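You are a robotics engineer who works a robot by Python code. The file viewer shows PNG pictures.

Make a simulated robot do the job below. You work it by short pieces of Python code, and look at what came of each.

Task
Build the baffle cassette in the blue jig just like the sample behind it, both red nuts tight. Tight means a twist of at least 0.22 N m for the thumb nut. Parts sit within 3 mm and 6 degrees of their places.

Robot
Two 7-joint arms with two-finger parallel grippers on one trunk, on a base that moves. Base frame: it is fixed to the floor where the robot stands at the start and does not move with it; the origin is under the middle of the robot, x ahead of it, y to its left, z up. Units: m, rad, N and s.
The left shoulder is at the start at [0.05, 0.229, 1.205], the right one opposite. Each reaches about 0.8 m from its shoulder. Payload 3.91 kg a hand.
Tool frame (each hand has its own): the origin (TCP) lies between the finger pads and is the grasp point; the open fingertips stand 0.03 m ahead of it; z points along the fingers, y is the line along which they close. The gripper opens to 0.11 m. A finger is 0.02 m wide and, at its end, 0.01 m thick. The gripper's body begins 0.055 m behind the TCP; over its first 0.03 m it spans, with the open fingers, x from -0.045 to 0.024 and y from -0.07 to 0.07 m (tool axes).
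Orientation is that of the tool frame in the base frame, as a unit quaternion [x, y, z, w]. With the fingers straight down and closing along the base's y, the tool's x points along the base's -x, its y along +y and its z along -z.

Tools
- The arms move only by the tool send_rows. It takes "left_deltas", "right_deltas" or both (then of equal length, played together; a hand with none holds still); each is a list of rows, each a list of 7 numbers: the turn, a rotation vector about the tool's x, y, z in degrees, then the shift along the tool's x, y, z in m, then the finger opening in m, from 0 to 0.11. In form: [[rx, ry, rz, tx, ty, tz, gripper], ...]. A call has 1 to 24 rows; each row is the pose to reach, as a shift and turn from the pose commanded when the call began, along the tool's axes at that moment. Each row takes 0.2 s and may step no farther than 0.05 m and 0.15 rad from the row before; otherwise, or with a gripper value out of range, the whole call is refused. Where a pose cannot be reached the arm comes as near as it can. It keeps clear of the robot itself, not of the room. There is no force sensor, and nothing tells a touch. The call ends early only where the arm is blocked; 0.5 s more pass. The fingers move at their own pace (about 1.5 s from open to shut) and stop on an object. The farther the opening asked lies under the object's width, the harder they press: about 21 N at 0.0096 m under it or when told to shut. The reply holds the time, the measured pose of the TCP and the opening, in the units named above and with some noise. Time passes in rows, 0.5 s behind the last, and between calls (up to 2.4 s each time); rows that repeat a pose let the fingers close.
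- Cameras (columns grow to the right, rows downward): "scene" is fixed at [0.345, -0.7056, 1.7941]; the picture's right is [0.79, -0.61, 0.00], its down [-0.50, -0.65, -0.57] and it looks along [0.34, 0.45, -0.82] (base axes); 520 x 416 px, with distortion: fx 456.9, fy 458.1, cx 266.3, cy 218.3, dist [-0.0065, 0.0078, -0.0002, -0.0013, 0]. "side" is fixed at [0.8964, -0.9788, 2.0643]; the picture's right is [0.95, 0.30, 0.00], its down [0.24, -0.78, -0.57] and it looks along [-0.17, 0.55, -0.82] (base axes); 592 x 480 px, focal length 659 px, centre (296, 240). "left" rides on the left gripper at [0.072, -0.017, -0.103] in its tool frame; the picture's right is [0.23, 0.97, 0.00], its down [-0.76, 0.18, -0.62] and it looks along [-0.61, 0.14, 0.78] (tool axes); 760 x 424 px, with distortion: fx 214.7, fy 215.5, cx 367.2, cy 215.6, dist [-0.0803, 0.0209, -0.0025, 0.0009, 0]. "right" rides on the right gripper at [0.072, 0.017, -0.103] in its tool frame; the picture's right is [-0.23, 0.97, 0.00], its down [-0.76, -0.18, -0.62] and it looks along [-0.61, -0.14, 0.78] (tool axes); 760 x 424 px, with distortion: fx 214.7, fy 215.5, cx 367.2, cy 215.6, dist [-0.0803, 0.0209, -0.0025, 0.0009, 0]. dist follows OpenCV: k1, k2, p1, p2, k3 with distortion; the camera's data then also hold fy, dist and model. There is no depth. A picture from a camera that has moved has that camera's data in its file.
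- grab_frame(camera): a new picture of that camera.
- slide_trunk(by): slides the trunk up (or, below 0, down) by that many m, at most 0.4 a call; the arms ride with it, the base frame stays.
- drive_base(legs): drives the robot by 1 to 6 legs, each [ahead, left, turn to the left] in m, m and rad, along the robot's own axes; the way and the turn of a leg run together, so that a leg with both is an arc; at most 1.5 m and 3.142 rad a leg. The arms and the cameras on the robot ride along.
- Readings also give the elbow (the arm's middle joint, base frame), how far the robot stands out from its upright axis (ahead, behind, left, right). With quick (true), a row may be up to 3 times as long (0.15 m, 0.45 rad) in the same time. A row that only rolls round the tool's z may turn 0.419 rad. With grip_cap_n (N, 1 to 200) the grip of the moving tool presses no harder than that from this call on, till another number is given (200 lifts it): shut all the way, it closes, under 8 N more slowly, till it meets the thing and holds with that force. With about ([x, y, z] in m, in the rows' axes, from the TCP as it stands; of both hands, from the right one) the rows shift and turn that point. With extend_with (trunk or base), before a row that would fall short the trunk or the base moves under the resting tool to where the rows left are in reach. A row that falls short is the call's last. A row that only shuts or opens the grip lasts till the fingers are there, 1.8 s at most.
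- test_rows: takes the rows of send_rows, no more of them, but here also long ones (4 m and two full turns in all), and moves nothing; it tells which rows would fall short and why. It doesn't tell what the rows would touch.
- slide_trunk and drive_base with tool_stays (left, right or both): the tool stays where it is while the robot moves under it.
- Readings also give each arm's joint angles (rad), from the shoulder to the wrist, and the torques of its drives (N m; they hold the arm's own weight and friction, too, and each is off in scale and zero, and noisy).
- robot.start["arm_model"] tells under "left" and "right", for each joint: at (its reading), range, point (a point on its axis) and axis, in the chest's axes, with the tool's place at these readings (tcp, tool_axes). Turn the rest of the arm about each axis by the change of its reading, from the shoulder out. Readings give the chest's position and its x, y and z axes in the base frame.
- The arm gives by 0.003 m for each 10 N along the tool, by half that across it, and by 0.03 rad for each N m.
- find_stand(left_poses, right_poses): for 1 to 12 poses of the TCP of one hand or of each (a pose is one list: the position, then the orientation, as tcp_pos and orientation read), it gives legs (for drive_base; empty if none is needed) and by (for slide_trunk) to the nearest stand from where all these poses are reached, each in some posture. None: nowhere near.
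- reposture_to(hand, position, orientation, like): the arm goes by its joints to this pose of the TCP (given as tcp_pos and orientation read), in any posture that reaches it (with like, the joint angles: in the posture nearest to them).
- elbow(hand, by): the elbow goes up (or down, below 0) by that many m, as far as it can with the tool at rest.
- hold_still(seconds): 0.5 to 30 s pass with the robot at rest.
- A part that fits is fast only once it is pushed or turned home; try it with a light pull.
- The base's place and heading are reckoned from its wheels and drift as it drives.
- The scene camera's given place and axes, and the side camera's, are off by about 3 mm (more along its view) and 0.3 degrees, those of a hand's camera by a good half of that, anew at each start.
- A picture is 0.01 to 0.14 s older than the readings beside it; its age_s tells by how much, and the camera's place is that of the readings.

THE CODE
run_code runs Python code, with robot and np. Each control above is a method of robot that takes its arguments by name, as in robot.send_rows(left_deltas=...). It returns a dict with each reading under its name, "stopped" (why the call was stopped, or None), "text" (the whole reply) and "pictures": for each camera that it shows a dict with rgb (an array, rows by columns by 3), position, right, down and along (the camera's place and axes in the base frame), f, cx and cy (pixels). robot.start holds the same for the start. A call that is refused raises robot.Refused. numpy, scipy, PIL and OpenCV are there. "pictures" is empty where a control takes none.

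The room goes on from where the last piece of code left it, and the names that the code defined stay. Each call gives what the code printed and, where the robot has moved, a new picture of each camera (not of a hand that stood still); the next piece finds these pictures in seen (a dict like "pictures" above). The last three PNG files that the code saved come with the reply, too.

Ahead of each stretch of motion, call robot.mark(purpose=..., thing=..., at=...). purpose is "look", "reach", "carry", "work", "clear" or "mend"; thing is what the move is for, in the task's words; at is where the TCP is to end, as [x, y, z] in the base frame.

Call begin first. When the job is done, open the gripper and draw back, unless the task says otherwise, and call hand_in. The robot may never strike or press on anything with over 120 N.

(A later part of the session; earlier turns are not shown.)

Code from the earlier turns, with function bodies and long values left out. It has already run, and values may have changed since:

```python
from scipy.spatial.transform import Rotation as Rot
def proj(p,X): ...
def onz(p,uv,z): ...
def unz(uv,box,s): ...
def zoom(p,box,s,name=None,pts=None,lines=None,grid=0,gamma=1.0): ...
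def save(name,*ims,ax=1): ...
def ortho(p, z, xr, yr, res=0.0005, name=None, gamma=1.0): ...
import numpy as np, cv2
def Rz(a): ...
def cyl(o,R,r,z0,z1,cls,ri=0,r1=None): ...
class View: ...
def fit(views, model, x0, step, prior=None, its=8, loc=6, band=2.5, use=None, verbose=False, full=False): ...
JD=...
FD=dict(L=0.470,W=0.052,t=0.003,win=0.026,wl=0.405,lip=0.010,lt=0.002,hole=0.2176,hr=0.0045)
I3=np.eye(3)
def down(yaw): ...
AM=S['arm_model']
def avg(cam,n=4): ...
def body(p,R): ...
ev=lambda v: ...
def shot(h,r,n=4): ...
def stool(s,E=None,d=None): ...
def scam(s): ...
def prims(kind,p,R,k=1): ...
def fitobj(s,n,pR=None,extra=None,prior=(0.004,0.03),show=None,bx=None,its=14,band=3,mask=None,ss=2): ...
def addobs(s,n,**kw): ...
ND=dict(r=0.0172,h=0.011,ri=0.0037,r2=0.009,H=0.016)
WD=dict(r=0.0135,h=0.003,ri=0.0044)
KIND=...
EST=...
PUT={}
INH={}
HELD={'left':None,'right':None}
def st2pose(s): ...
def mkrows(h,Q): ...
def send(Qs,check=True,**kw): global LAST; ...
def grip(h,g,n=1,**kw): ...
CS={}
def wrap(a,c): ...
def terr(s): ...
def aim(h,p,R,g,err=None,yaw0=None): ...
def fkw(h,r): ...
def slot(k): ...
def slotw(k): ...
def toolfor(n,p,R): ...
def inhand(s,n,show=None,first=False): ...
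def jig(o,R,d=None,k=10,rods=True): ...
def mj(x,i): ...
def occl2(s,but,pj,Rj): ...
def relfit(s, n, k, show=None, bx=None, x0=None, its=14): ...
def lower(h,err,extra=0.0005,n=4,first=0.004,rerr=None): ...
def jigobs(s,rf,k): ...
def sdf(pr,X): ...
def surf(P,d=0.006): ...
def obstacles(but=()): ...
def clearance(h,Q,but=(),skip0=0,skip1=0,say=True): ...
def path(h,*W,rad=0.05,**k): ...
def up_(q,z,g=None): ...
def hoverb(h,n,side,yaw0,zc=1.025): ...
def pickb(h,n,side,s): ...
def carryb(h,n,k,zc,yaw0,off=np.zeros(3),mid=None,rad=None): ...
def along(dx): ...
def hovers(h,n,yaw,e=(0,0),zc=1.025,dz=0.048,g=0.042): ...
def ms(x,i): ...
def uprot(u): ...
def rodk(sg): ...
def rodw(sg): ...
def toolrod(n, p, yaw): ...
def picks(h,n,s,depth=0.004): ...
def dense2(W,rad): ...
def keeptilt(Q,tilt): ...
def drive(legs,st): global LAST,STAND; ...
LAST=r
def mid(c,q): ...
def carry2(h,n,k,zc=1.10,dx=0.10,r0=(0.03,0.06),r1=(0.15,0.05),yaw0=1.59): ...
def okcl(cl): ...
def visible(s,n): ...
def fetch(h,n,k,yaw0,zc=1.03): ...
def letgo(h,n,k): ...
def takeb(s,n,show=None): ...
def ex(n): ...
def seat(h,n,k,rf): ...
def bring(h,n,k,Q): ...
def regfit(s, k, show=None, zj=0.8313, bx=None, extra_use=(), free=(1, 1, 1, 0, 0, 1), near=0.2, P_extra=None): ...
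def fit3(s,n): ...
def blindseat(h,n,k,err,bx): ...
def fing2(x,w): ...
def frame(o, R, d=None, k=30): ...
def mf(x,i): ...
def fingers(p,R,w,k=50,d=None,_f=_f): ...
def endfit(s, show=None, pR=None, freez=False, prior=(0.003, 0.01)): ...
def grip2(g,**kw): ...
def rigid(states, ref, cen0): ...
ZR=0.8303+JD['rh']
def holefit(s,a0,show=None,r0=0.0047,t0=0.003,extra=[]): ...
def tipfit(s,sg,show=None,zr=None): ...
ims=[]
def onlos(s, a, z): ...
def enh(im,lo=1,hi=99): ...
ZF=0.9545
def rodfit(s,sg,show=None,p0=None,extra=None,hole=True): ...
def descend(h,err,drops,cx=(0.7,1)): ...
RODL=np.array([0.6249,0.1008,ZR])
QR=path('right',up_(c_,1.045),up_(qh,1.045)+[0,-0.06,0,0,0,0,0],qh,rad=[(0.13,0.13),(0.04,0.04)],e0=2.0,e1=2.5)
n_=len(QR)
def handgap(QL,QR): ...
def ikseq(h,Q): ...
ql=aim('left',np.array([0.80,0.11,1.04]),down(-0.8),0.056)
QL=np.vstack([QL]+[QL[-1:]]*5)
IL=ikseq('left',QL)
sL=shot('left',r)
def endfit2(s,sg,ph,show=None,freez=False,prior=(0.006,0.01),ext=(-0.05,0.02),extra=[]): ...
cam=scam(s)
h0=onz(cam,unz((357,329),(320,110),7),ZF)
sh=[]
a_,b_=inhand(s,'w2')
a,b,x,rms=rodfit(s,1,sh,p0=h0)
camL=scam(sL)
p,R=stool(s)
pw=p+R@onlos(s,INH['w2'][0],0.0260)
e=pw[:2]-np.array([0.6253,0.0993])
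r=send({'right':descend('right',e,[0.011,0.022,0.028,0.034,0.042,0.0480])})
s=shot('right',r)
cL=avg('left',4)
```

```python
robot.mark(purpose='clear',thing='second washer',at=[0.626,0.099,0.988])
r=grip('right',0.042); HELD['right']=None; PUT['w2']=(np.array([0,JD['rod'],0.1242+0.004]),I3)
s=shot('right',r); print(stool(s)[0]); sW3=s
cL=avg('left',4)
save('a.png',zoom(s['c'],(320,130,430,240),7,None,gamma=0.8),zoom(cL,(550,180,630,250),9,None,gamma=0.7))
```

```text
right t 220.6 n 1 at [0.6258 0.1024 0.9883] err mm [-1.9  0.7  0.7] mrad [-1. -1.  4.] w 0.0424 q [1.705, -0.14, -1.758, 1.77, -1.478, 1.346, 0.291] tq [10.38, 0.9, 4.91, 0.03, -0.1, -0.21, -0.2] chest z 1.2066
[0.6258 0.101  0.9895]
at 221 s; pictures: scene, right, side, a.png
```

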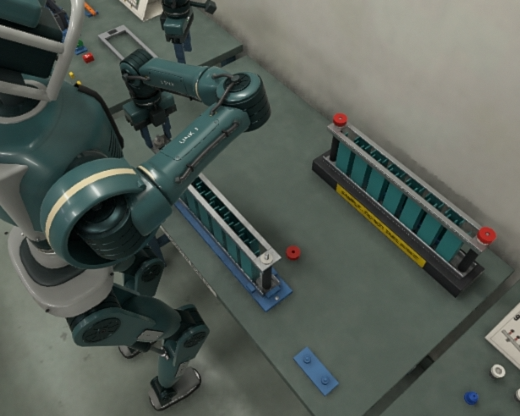

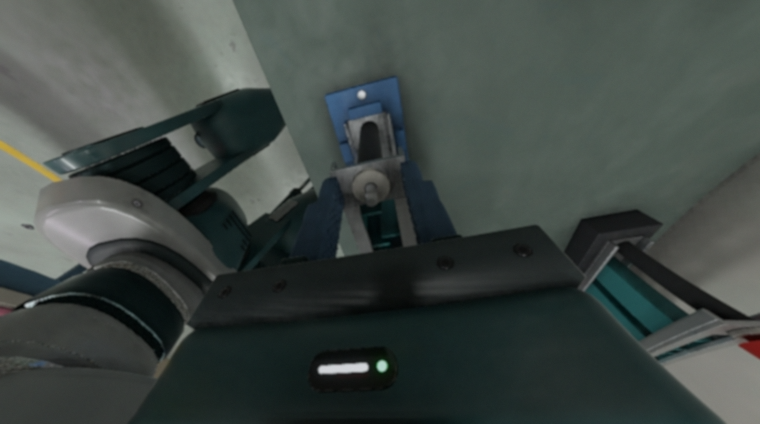

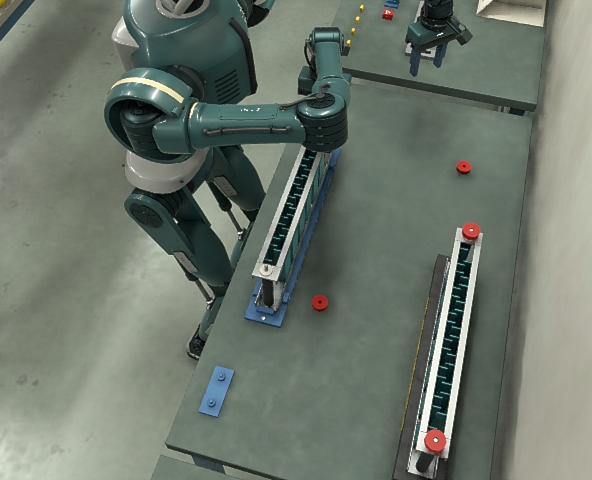

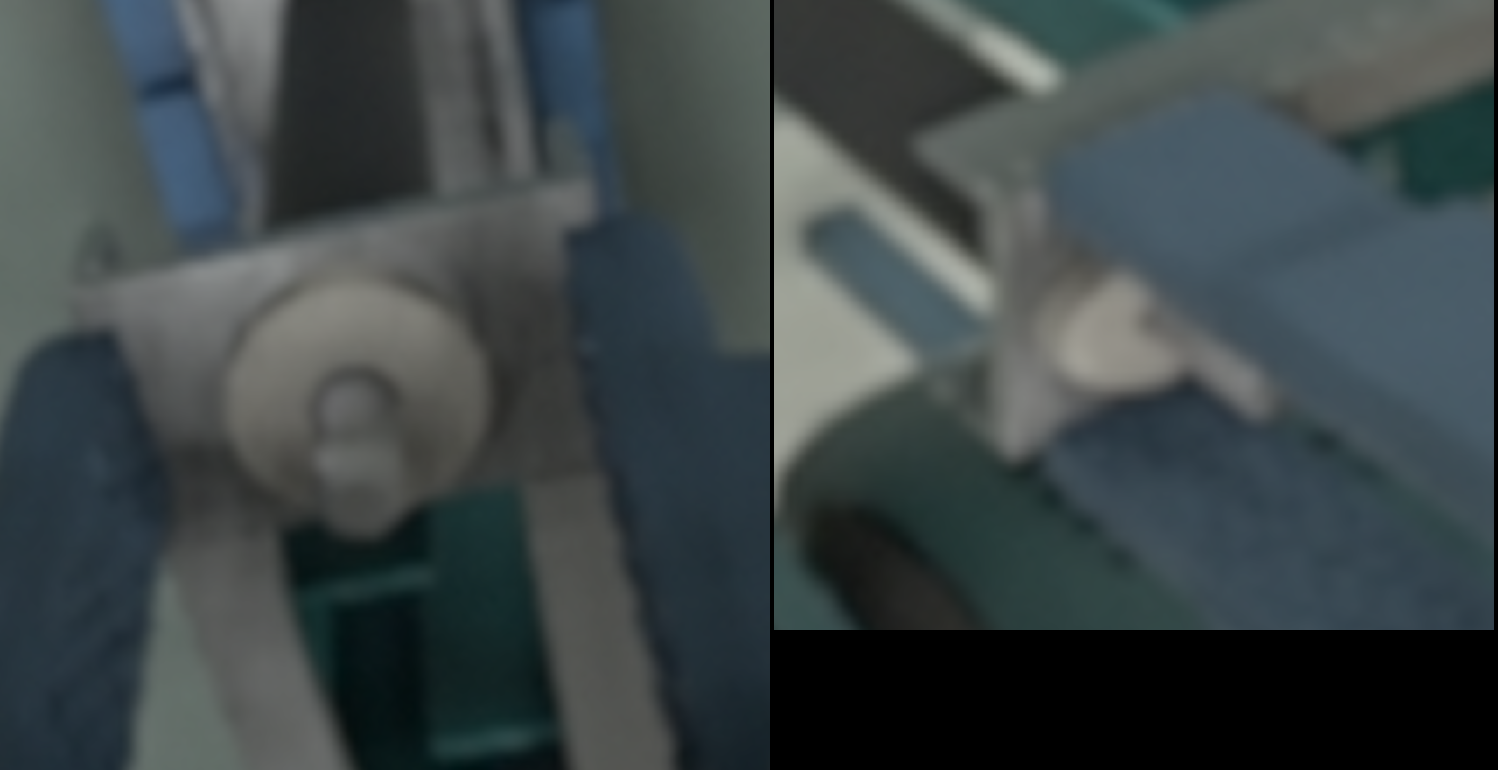

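```python
ND['H']=0.018; WD['h']=0.004
cam=scam(sW3); RODL3=onz(cam,(371.3,202.9),ZR); print(RODL3)
c_=CS['right']; qh=aim('right',np.array([0.739,-0.3035,0.891]),down(0.0),0.052)
w1_=up_(c_,1.04); w1_[1]-=0.01
w2_=up_(qh,1.03); w2_[3]=0.12; w2_[0]+=0.005
QR=path('right',w1_,w2_,qh,rad=[(0.028,0.04),(0.09,0.06)],e0=1.5,e1=2.5); clearance('right',QR,skip0=0.75); n_=len(QR)
ql=aim('left',np.array([0.970,0.170,0.891]),down(-0.6),0.052)
wl=up_(ql,0.98)
QL=path('left',wl,ql,rad=(0.12,0.07),n=n_-4,e0=3,e1=3); QL=np.vstack([[CS['left']]]*4+[QL]); clearance('left',QL)
print(handgap(QL,QR)); print(np.round(QR,3))
IL,IR=ikseq('left',QL),ikseq('right',QR)
for a,b in list(zip(IL,IR))[::3]+[(IL[-1],IR[-1])]: print(np.round(a[2][[3,5]],2).tolist(),np.round(b[2][[3,5]],2).tolist(),round(a[1],4),round(b[1],4))
print(robot.test_rows(left_deltas=mkrows('left',QL),right_deltas=mkrows('right',QR))['text'])
```

```text
[0.6249 0.0978 0.9772]
  clearance [('frame', 5.8, 0.75), ('w2', 6.0, 0.75), ('sp2', 12.2, 0.75), ('rods', 15.2, 1.5), ('M', 22.7, 0.75)] rows 17
  clearance [('nutL', 26.0, 17.0), ('table', 42.9, 17.0), ('next bench', 151.1, 0.0), ('frame', 209.3, 0.0), ('sample', 212.9, 17.0)] rows 17
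[0.101 0.109 0.122 0.139 0.168 0.194 0.212 0.232 0.254 0.278 0.305 0.334 0.362 0.369 0.368 0.369 0.369]
[[ 0.628  0.099  1.001  1.594  0.     0.     0.042]
 [ 0.631  0.083  1.033  1.557  0.     0.     0.042]
 [ 0.641  0.047  1.039  1.428  0.     0.     0.043]
 [ 0.651  0.012  1.038  1.297  0.     0.     0.044]
 [ 0.662 -0.023  1.037  1.167  0.     0.     0.045]
 [ 0.672 -0.058  1.036  1.036  0.     0.     0.046]
 [ 0.682 -0.093  1.035  0.905  0.     0.     0.047]
 [ 0.693 -0.128  1.034  0.775  0.     0.     0.048]
 [ 0.703 -0.163  1.034  0.644  0.     0.     0.048]
 [ 0.713 -0.198  1.033  0.513  0.     0.     0.049]
 [ 0.724 -0.233  1.031  0.382  0.     0.     0.05 ]
 [ 0.733 -0.267  1.024  0.252  0.     0.     0.051]
 [ 0.741 -0.296  1.001  0.124  0.     0.     0.052]
 [ 0.742 -0.304  0.962  0.061  0.     0.     0.052]
 [ 0.741 -0.304  0.923  0.028  0.     0.     0.052]
 [ 0.74  -0.304  0.899  0.007  0.     0.     0.052]
 [ 0.739 -0.304  0.891  0.     0.     0.     0.052]]
[[0.58, 0.46, 1.24], [0.83, 0.28, 1.23]] [[0.7, -0.19, 1.25], [0.63, 0.1, 1.19]] 0.0 0.0
[[0.58, 0.46, 1.24], [0.83, 0.28, 1.23]] [[0.69, -0.28, 1.29], [0.65, 0.01, 1.23]] 0.0 0.0
[[0.61, 0.43, 1.23], [0.86, 0.26, 1.22]] [[0.66, -0.39, 1.27], [0.68, -0.09, 1.23]] 0.0 0.0
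[[0.66, 0.37, 1.22], [0.91, 0.21, 1.19]] [[0.6, -0.48, 1.25], [0.71, -0.2, 1.22]] 0.0 0.0
[[0.69, 0.31, 1.18], [0.96, 0.18, 1.14]] [[0.54, -0.52, 1.21], [0.74, -0.3, 1.19]] 0.0 0.0
[[0.69, 0.27, 1.15], [0.97, 0.17, 1.09]] [[0.54, -0.52, 1.16], [0.74, -0.3, 1.09]] 0.0 0.0
[[0.69, 0.27, 1.14], [0.97, 0.17, 1.08]] [[0.54, -0.52, 1.16], [0.74, -0.3, 1.08]] 0.0 0.0
every row is in reach
at 221 s; pictures: scene, side
```

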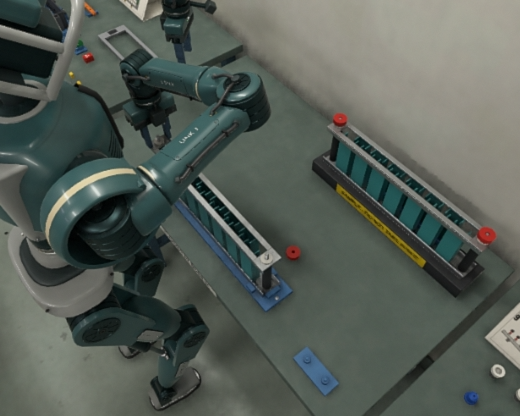

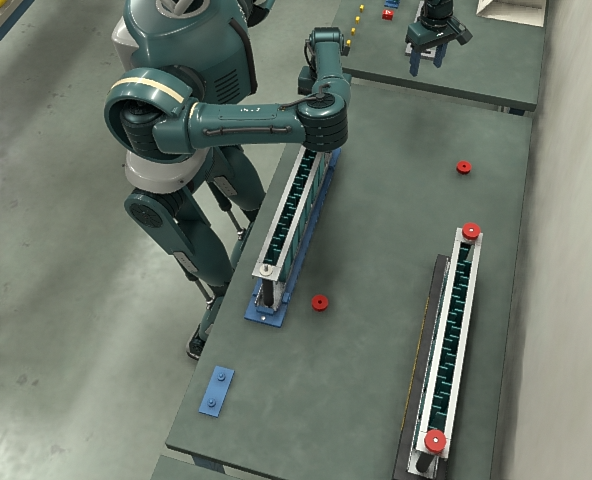

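```python
robot.mark(purpose='reach',thing='red nuts',at=[0.739,-0.303,0.851])
r=send({'left':QL,'right':QR})
ss_={h:shot(h,r) for h in('left','right')}; sh=[]
NUT={'left':'nutL','right':'nutR'}
for h in ss_: addobs(ss_[h],NUT[h],show=sh); print(h,ss_[h]['obs'][NUT[h]]['world'][0],terr(ss_[h]))
save('a.png',*[zoom(ss_[h]['c'],(320,110,430,220),6,None,gamma=0.8) for h in ss_])
save('b.png',*[v_.show(5) for v_ in sh],ax=0)
```

```text
left t 225.1 n 17 at [0.9671 0.172  0.8919] err mm [-3.2  2.3  0.9] mrad [-6.  2.  3.] w 0.052 q [1.454, 0.25, -1.874, 0.686, -1.379, 1.272, -0.175] tq [16.26, 0.38, 3.85, -1.34, -0.1, 0.06, 0.07] chest z 1.2085
right t 225.1 n 17 at [ 0.7383 -0.3045  0.8906] err mm [-1.1 -0.6 -0.4] mrad [0. 0. 6.] w 0.0513 q [1.595, 1.093, -2.032, 1.977, -1.742, 1.162, 0.915] tq [9.8, 0.07, 5.24, 1.35, -0.04, -0.1, -0.25] chest z 1.2085
  nutL d(mm) [0.1 2.3 0.3] rot [0.002 0.008 0.003] rms 3.4 1243
left [0.9701 0.1731 0.8345] (array([-0.0032,  0.0031,  0.0004]), array([-0.0043,  0.0024,  0.0034]))
  nutR d(mm) [ 1.1  1.7 -0.3] rot [-0.002  0.002 -0.003] rms 2.5 1235
right [ 0.74   -0.3005  0.8339] (array([-0.0017, -0.0015,  0.0009]), array([0.0016, 0.0001, 0.0096]))
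at 225 s; pictures: scene, right, left, side, a.png, b.png
```

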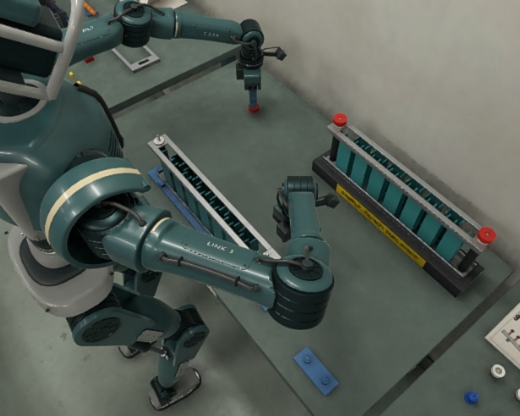

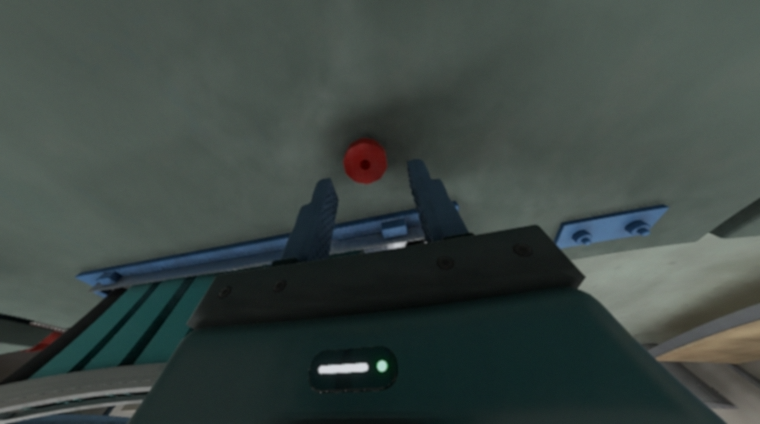

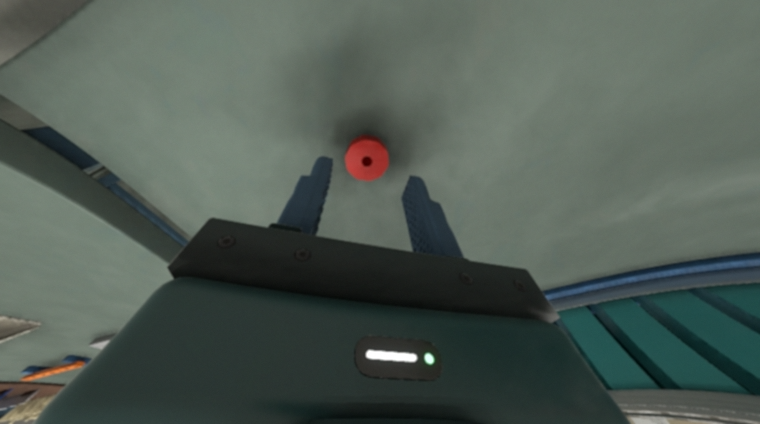

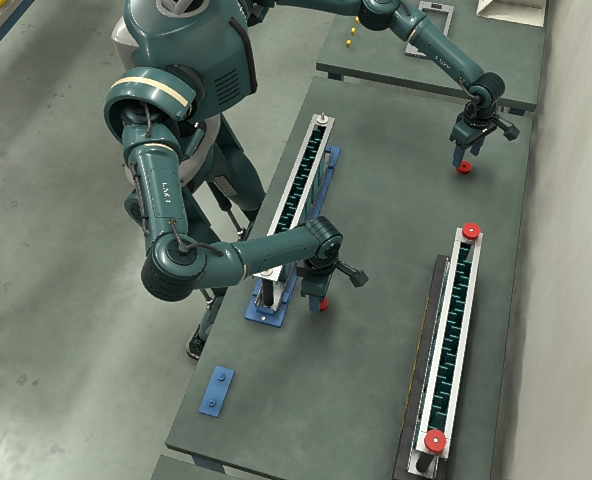

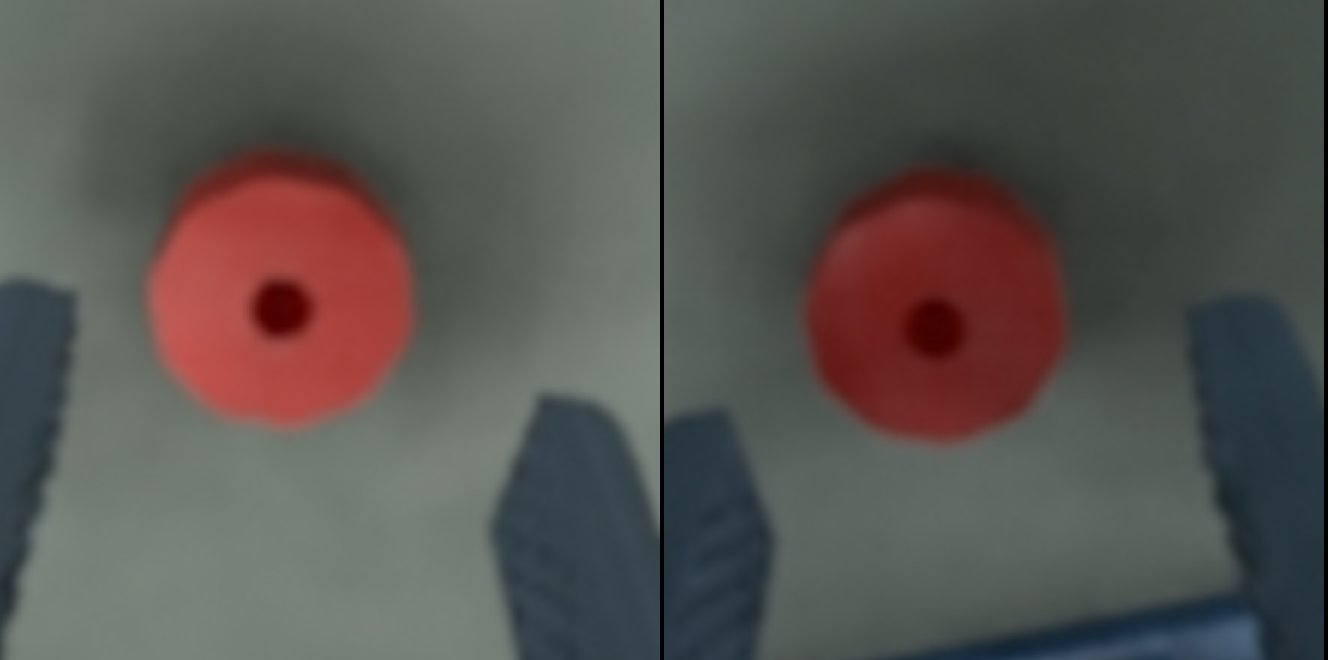

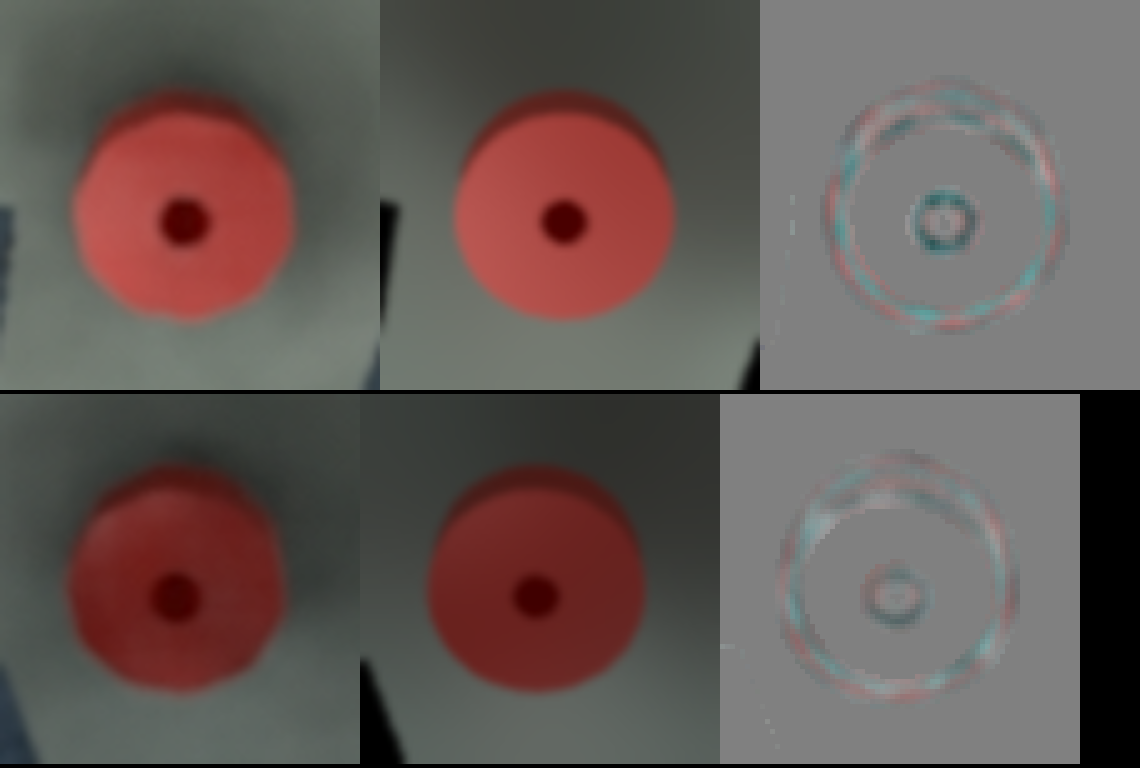

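```python
from scipy.ndimage import map_coordinates
def outline(s,pn,name=None):
    cam=scam(s); im=cam['f32'] if 'f32' in cam else cam['rgb'].astype(np.float32)
    red=(im[...,0]-0.5*(im[...,1]+im[...,2]))
    a=np.radians(np.arange(0,360,2.)); rr=np.arange(0.013,0.0215,0.00005)
    X=pn+np.stack([np.outer(np.cos(a),rr),np.outer(np.sin(a),rr),np.zeros((len(a),len(rr)))],-1); u=proj(cam,X)
    P=map_coordinates(red,[u[...,1],u[...,0]],order=3)
    f=(P-P[:,-10:].mean(1)[:,None])/(P[:,:10].mean(1)-P[:,-10:].mean(1))[:,None]
    return a,rr[0]+f.sum(1)*0.00005
import matplotlib; matplotlib.use('Agg'); import matplotlib.pyplot as plt
fig,ax=plt.subplots(2,1,figsize=(12,6)); ims=[]
for i,h in enumerate(ss_):
    s=ss_[h]; pn=s['obs'][NUT[h]]['world'][0]; a,rr=outline(s,pn); yaw=CS[h][3]
    m=np.abs(wrap(a-yaw))>1.3
    ax[i].plot(np.degrees(a),rr*1000); ax[i].grid()
    for k in(5,6,7,8,9,10,12,14,16,18,20,24):
        A=np.stack([np.ones(m.sum()),np.cos(a[m]),np.sin(a[m]),np.cos(2*a[m]),np.sin(2*a[m]),np.cos(k*a[m]),np.sin(k*a[m])],1); c,*_=np.linalg.lstsq(A,rr[m]*1000,rcond=None)
        print(h,k,'amp',round(np.hypot(c[5],c[6]),3),'corner at deg',round(np.degrees(np.arctan2(c[6],c[5]))/k,1),'r',round(c[0],2))
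    ims.append(ortho(scam(s),pn[2],(pn[0]-.025,pn[0]+.025),(pn[1]-.025,pn[1]+.025),0.0001,gamma=0.7))
fig.savefig('b.png'); save('a.png',*ims)
```

```text
Traceback (most recent call last):
  File "code102", line 10, in <module>
    import matplotlib; matplotlib.use('Agg'); import matplotlib.pyplot as plt
    ^^^^^^^^^^^^^^^^^
ModuleNotFoundError: No module named 'matplotlib'
at 225 s; pictures: none, as the robot has not moved
```

```python
ims=[]
for i,h in enumerate(ss_):
    s=ss_[h]; pn=s['obs'][NUT[h]]['world'][0]; a,rr=outline(s,pn); yaw=CS[h][3]
    m=np.abs((a-yaw+np.pi)%(2*np.pi)-np.pi)>1.3
    for k in(5,6,7,8,9,10,11,12,14,16,18,20,24):
        A=np.stack([np.ones(m.sum()),np.cos(a[m]),np.sin(a[m]),np.cos(2*a[m]),np.sin(2*a[m]),np.cos(k*a[m]),np.sin(k*a[m])],1); c_,*_=np.linalg.lstsq(A,rr[m]*1000,rcond=None)
        print(h,k,'amp',round(np.hypot(c_[5],c_[6]),3),'corner at deg',round(np.degrees(np.arctan2(c_[6],c_[5]))/k,1),'r',round(c_[0],2))
    ims.append(ortho(scam(s),pn[2],(pn[0]-.025,pn[0]+.025),(pn[1]-.025,pn[1]+.025),0.0001,gamma=0.7))
save('a.png',*ims)
```

```text
left 5 amp 0.051 corner at deg -31.9 r 17.36
left 6 amp 0.059 corner at deg -5.0 r 17.32
left 7 amp 0.017 corner at deg 5.9 r 17.4
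left 8 amp 0.006 corner at deg 22.1 r 17.39
left 9 amp 0.119 corner at deg 6.9 r 17.29
left 10 amp 0.22 corner at deg -15.2 r 17.36
left 11 amp 0.156 corner at deg -0.3 r 17.51
left 12 amp 0.027 corner at deg 14.6 r 17.39
left 14 amp 0.048 corner at deg 6.6 r 17.41
left 16 amp 0.013 corner at deg 5.8 r 17.39
left 18 amp 0.015 corner at deg -0.8 r 17.4
left 20 amp 0.004 corner at deg 8.1 r 17.39
left 24 amp 0.011 corner at deg 6.1 r 17.39
right 5 amp 0.086 corner at deg 28.1 r 17.32
right 6 amp 0.048 corner at deg -7.6 r 17.31
right 7 amp 0.052 corner at deg -2.3 r 17.31
right 8 amp 0.05 corner at deg -22.5 r 17.29
right 9 amp 0.122 corner at deg 14.6 r 17.33
right 10 amp 0.209 corner at deg -3.7 r 17.29
right 11 amp 0.113 corner at deg 12.9 r 17.2
right 12 amp 0.027 corner at deg -13.6 r 17.26
right 14 amp 0.016 corner at deg -2.7 r 17.26
right 16 amp 0.022 corner at deg -11.2 r 17.25
right 18 amp 0.005 corner at deg -0.2 r 17.26
right 20 amp 0.009 corner at deg -3.4 r 17.27
right 24 amp 0.008 corner at deg -3.4 r 17.26
at 225 s; pictures: a.png
```

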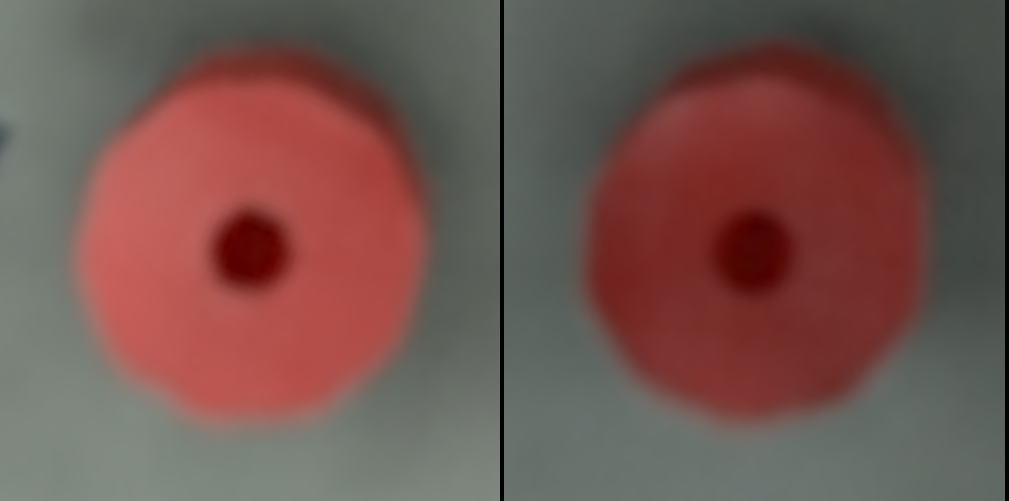

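```python
YG={'left':np.radians(-15.2),'right':np.radians(-3.7)}; PADY={'left':0.0,'right':-0.0009}
Qs={}; PN={}
for h in ss_:
    s=ss_[h]; pn=s['obs'][NUT[h]]['world'][0].copy(); cam=scam(s); los=pn-cam['position']; pn=pn+los*(0.8342-pn[2])/los[2]; PN[h]=pn
    e_=terr(s); R_=down(YG[h]); q_=aim(h,pn-R_@[0,PADY[h],0.0163],R_,0.046,err=(e_[0],e_[1]*[0.7,0.7,0.5]))
    w1_=up_(q_,q_[2]+0.022); w1_[6]=0.048; w1_[3]=CS[h][3]+0.8*(q_[3]-CS[h][3])
    Qs[h]=path(h,w1_,q_,rad=0.008,v=0.014,n=5,e0=0.5,e1=1.5); print(np.round(Qs[h],4)); clearance(h,Qs[h],but=(NUT[h],))
    assert abs(q_[2]-0.850)<0.002
r=send(Qs)
ss1={h:shot(h,r) for h in('left','right')}; sh=[]
for h in ss1:
    s=ss1[h]; o_=fitobj(s,NUT[h],pR=(PN[h],I3),show=sh); p,R=stool(s); a_=(o_['world'][0]-p)@R; print(h,p,'nut in tool',np.round(a_*1000,1),np.round(onlos(s,a_,p[2]-0.8342)*1000,1),terr(s))
save('a.png',*[zoom(ss1[h]['c'],(315,135,425,245),6,None,gamma=0.8) for h in ss1])
```

```text
[[ 0.9714  0.1697  0.8848 -0.5128  0.001  -0.0005  0.0507]
 [ 0.9727  0.1697  0.8764 -0.3984  0.0022 -0.0013  0.049 ]
 [ 0.9735  0.1697  0.8648 -0.3115  0.003  -0.0017  0.0473]
 [ 0.9735  0.1697  0.854  -0.2785  0.003  -0.0017  0.0464]
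 [ 0.9735  0.1697  0.8501 -0.2667  0.003  -0.0017  0.046 ]]
  clearance [('table', 1.9, 5.0), ('next bench', 168.5, 3.75), ('sample', 204.7, 5.0), ('frame', 241.6, 0.0), ('jig', 247.8, 0.0)] rows 5
[[ 0.7406 -0.3024  0.8833 -0.0219 -0.0004 -0.      0.0504]
 [ 0.7419 -0.3008  0.873  -0.0483 -0.0009 -0.      0.0484]
 [ 0.7423 -0.3003  0.8626 -0.061  -0.0011 -0.      0.0472]
 [ 0.7423 -0.3003  0.853  -0.067  -0.0011 -0.      0.0463]
 [ 0.7423 -0.3003  0.8496 -0.0691 -0.0011 -0.      0.046 ]]
  clearance [('table', 1.5, 5.0), ('frame', 32.3, 5.0), ('G', 39.6, 0.0), ('J', 42.1, 0.0), ('w1', 46.4, 0.0)] rows 5
left t 226.7 n 5 at [0.9696 0.17   0.8507] err mm [-3.9  0.3  0.6] mrad [-1.  3. 10.] w 0.0469 q [1.363, 0.168, -1.878, 0.513, -1.372, 1.225, 0.08] tq [16.99, 1.13, 2.97, -0.89, -0.15, 0.01, 0.05] chest z 1.2085
right t 226.7 n 5 at [ 0.7406 -0.3013  0.8496] err mm [-1.7 -1.  -0. ] mrad [ 3. -0. -1.] w 0.0465 q [1.494, 1.03, -2.044, 1.899, -1.801, 1.08, 1.011] tq [10.24, 0.38, 4.6, 1.4, 0.04, -0.13, -0.25] chest z 1.2085
left [0.9677 0.1714 0.8512] nut in tool [ 4.9 10.2 28.8] [10.9  7.7 17. ] (array([-0.0055,  0.0014,  0.0011]), array([-0.0029,  0.0022,  0.0065]))
right [ 0.7398 -0.302   0.8504] nut in tool [-0.6 -0.7 16.7] [-0.3 -0.6 16.2] (array([-0.0021, -0.0021,  0.0008]), array([ 0.0004,  0.0014, -0.0008]))
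at 227 s; pictures: scene, right, left, side, a.png
```

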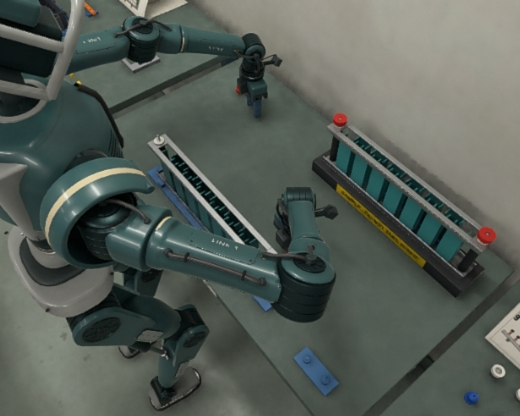

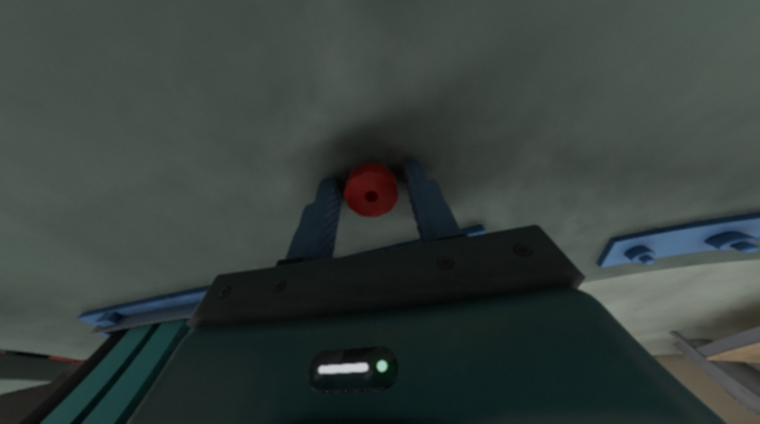

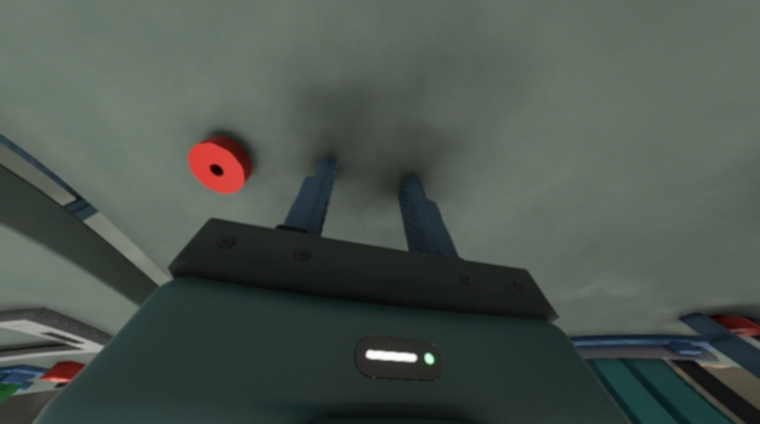

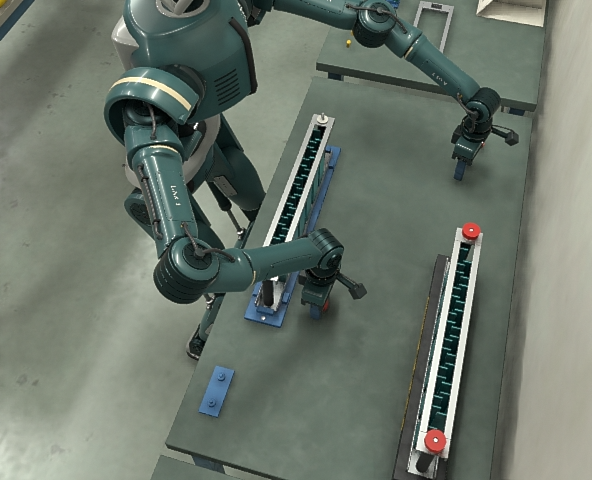

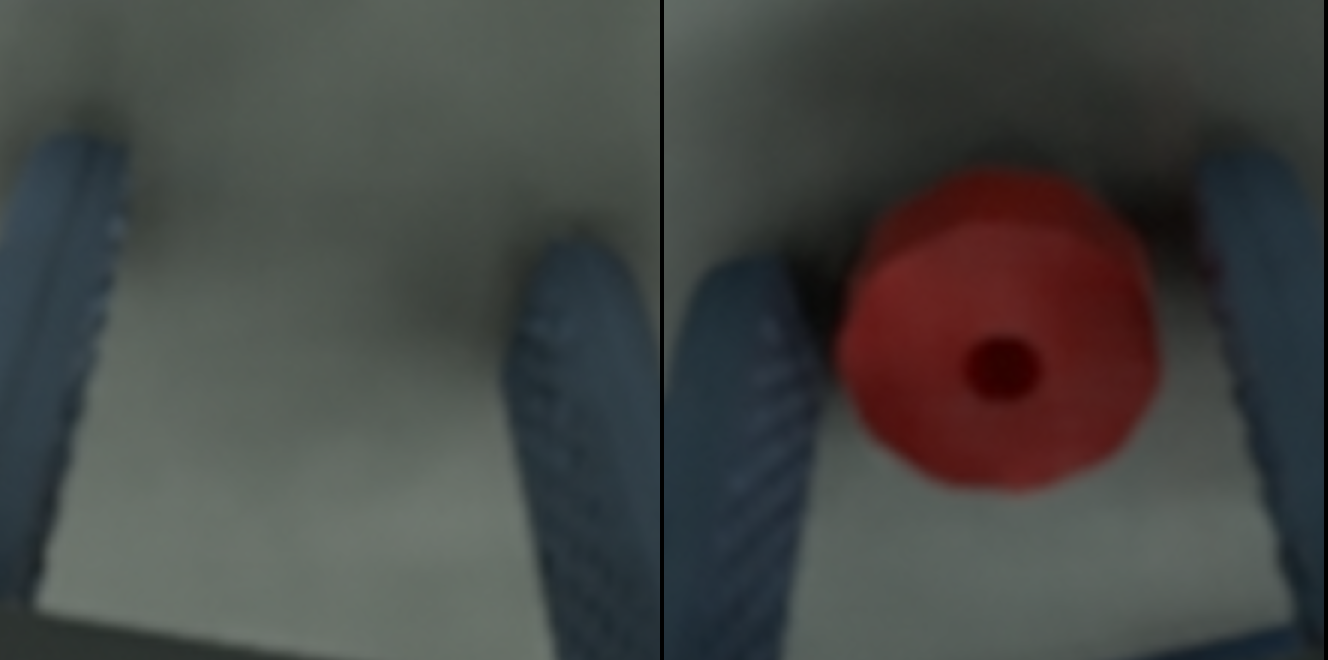

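```python
s=ss1['left']; cam=scam(s); p0=onz(cam,(216.5,169),0.8342); print(p0)
sh=[]; o_=fitobj(s,'nutL',pR=(p0,I3),show=sh); print(o_['world'],o_['rms'])
sc=avg('scene',4); sd=avg('side',4)
save('a.png',zoom(cam,(170,115,270,215),7,None,gamma=0.7),zoom(sc,(215,65,275,125),10,None,gamma=0.7)); save('b.png',sh[0].show(4))
print(LAST['text'])
print(AM['left']['range'])
```

```text
[0.9873 0.2656 0.8342]
(array([0.987 , 0.2659, 0.8343]), array([[ 1.    ,  0.0017,  0.0028],
       [-0.0017,  1.    , -0.0053],
       [-0.0028,  0.0053,  1.    ]])) 4.6
time: 226.7
left_tcp_pos: [0.9696, 0.17, 0.8507]
left_orientation: [0.992, -0.128, -0.001, -0.001]
left_gripper_width: 0.0469
left_joint angles: [1.363, 0.168, -1.878, 0.513, -1.372, 1.225, 0.08]
left_joint torques: [16.99, 1.13, 2.97, -0.89, -0.15, 0.01, 0.05]
left_elbow: [0.6957, 0.2448, 1.1397]
right_tcp_pos: [0.7406, -0.3013, 0.8496]
right_orientation: [0.999, -0.035, 0.0, -0.001]
right_gripper_width: 0.0465
right_joint angles: [1.494, 1.03, -2.044, 1.899, -1.801, 1.08, 1.011]
right_joint torques: [10.24, 0.38, 4.6, 1.4, 0.04, -0.13, -0.25]
right_elbow: [0.5716, -0.5001, 1.1836]
left joints allow a turn about the tool's z of: [2.967, -2.967]
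right joints allow a turn about the tool's z of: [1.92, -4.014]
trunk travel left (down, up): [-0.427, 0.076]
robot x, y, heading: [0.3455, -0.0159, 0.002]
stands out: [0.726, 0.295, 0.328, 0.556]
chest position: [0.3465, -0.0167, 1.2085]
chest axes: [[1.0, 0.0034, 0.0], [-0.0034, 1.0, 0.0], [0.0, 0.0, 1.0]]
[[-1.15192, 2.96706], [-0.40143, 2.56563], [-2.56563, 2.56563], [0.03491, 2.51327], [-2.86234, 2.86234], [-2.00713, 2.00713], [-3.00197, 3.00197]]
at 227 s; pictures: a.png, b.png
```

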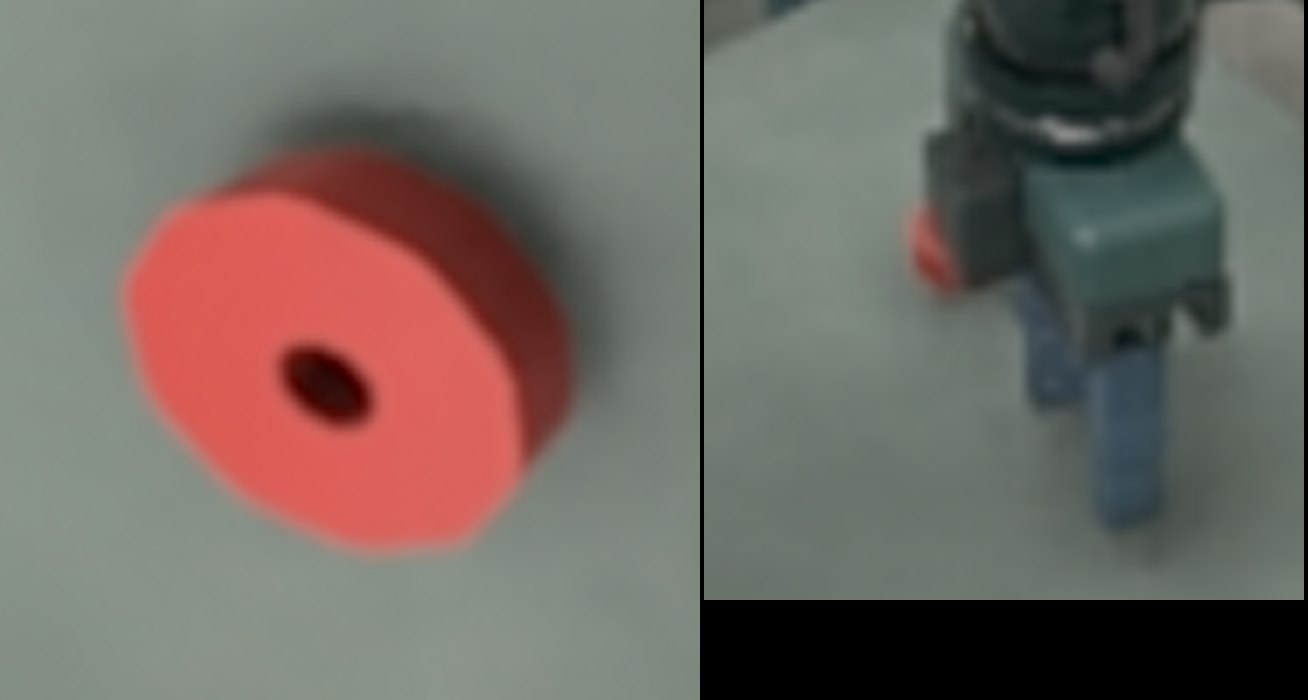

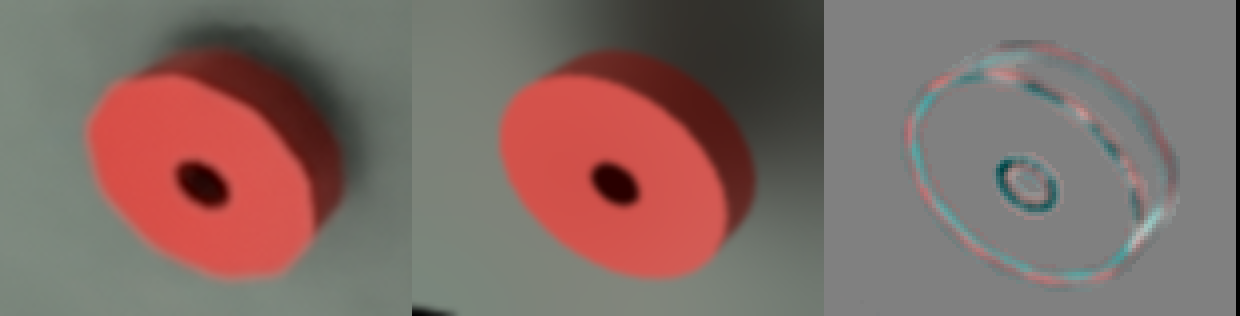

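```python
PN['left']=o_['world'][0].copy(); EST['o']['nutL'][:2]=PN['left'][:2]
a,rr=outline(ss1['left'],PN['left']); cam=scam(ss1['left']); dcam=np.arctan2(*(cam['position']-PN['left'])[1::-1]); m=np.abs((a-dcam+np.pi)%(2*np.pi)-np.pi)>1.4; k=10
A=np.stack([np.ones(m.sum()),np.cos(a[m]),np.sin(a[m]),np.cos(2*a[m]),np.sin(2*a[m]),np.cos(k*a[m]),np.sin(k*a[m])],1); c_,*_=np.linalg.lstsq(A,rr[m]*1000,rcond=None)
print('corner',np.degrees(np.arctan2(c_[6],c_[5]))/k,np.hypot(c_[5],c_[6]))
ql=aim('left',PN['left']+[0.003,0,0.0163],down(-0.2),0.07)
print(robot.test_rows(left_deltas=mkrows('left',[up_(CS['left'],0.9),up_(ql,0.9),ql]))['text'])
P_,R_=st2pose(ql); print(robot.find_stand(left_poses=[list(P_)+list(Rot.from_matrix(R_).as_quat())])['text'])
edge=[np.array([[0.525,y_,0.816] for y_ in(-0.68,0.42)])]
save('a.png',zoom(sc,(0,180,280,416),3,None,gamma=0.6,lines=edge,grid=20),zoom(sd,(100,80,340,380),3,None,gamma=0.6,lines=edge,grid=20))
```

```text
corner -16.379495933013796 0.19045664036816645
left hand would fall short: row 3 (row 3: the arm is stretched; short by 0.016 m and 0.0 rad; the last pose is in reach with the trunk moved by -0.05 m; with extend_with the robot looks for a place from which the rows are in reach)
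legs: [[0.0, 0.0, -0.262]]
by: -0.1
at 227 s; pictures: scene, side, a.png
```

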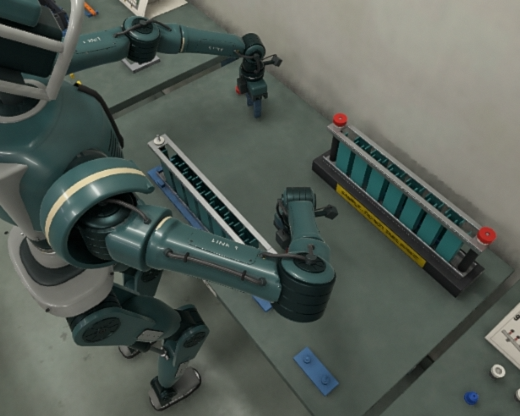

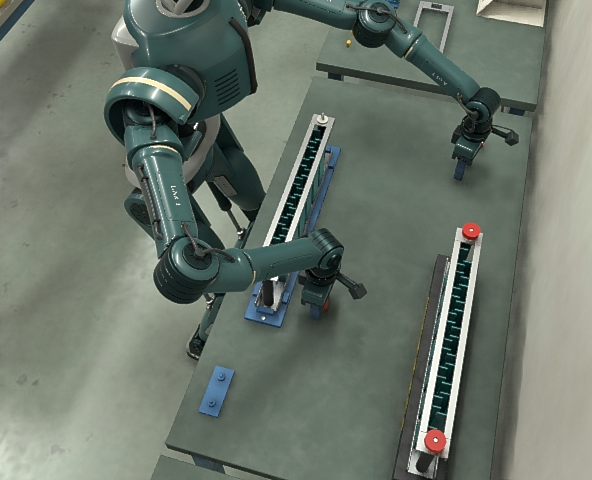

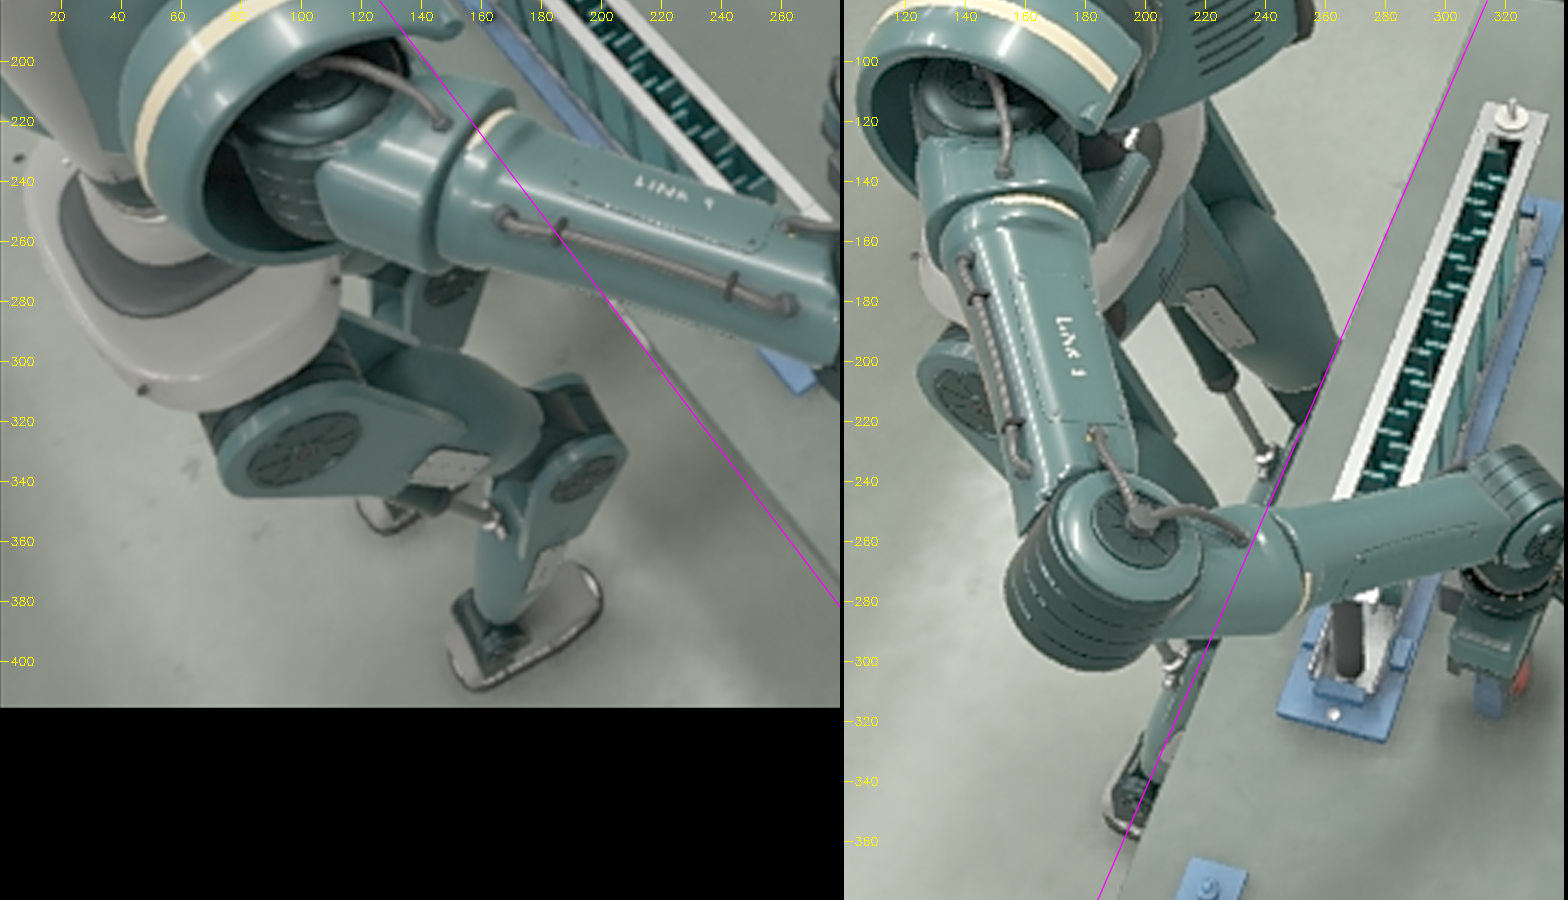

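```python
robot.mark(purpose='reach',thing='right red nut',at=[0.740,-0.301,0.850])
r=grip('right',0.022)
s1=shot('right',r); sh=[]; sNR=s1
o_=fitobj(s1,'nutR',pR=(PN['right'],I3),show=sh); p,R=stool(s1); a_=(o_['world'][0]-p)@R
print(p,'nut in tool',np.round(a_*1000,1),np.round(onlos(s1,a_,p[2]-0.8342)*1000,1),'up',R.T@o_['world'][1][:,2],terr(s1))
save('a.png',zoom(s1['c'],(315,135,425,245),6,None,gamma=0.8)); save('b.png',sh[0].show(5))
```

```text
right t 227.3 n 1 at [ 0.7406 -0.3013  0.8497] err mm [-1.7 -1.   0.1] mrad [1. 2. 3.] w 0.0324 q [1.494, 1.03, -2.044, 1.899, -1.801, 1.08, 1.005] tq [10.32, 0.66, 4.92, 1.25, -0.03, -0.07, -0.21] chest z 1.2085
[ 0.7394 -0.3018  0.8505] nut in tool [-0.  -0.6 15.9] [-0.3 -0.6 16.3] up [-0.0113 -0.0072 -0.9999] (array([-0.0025, -0.0019,  0.0009]), array([0.0007, 0.0026, 0.0046]))
at 227 s; pictures: scene, right, side, a.png, b.png
```

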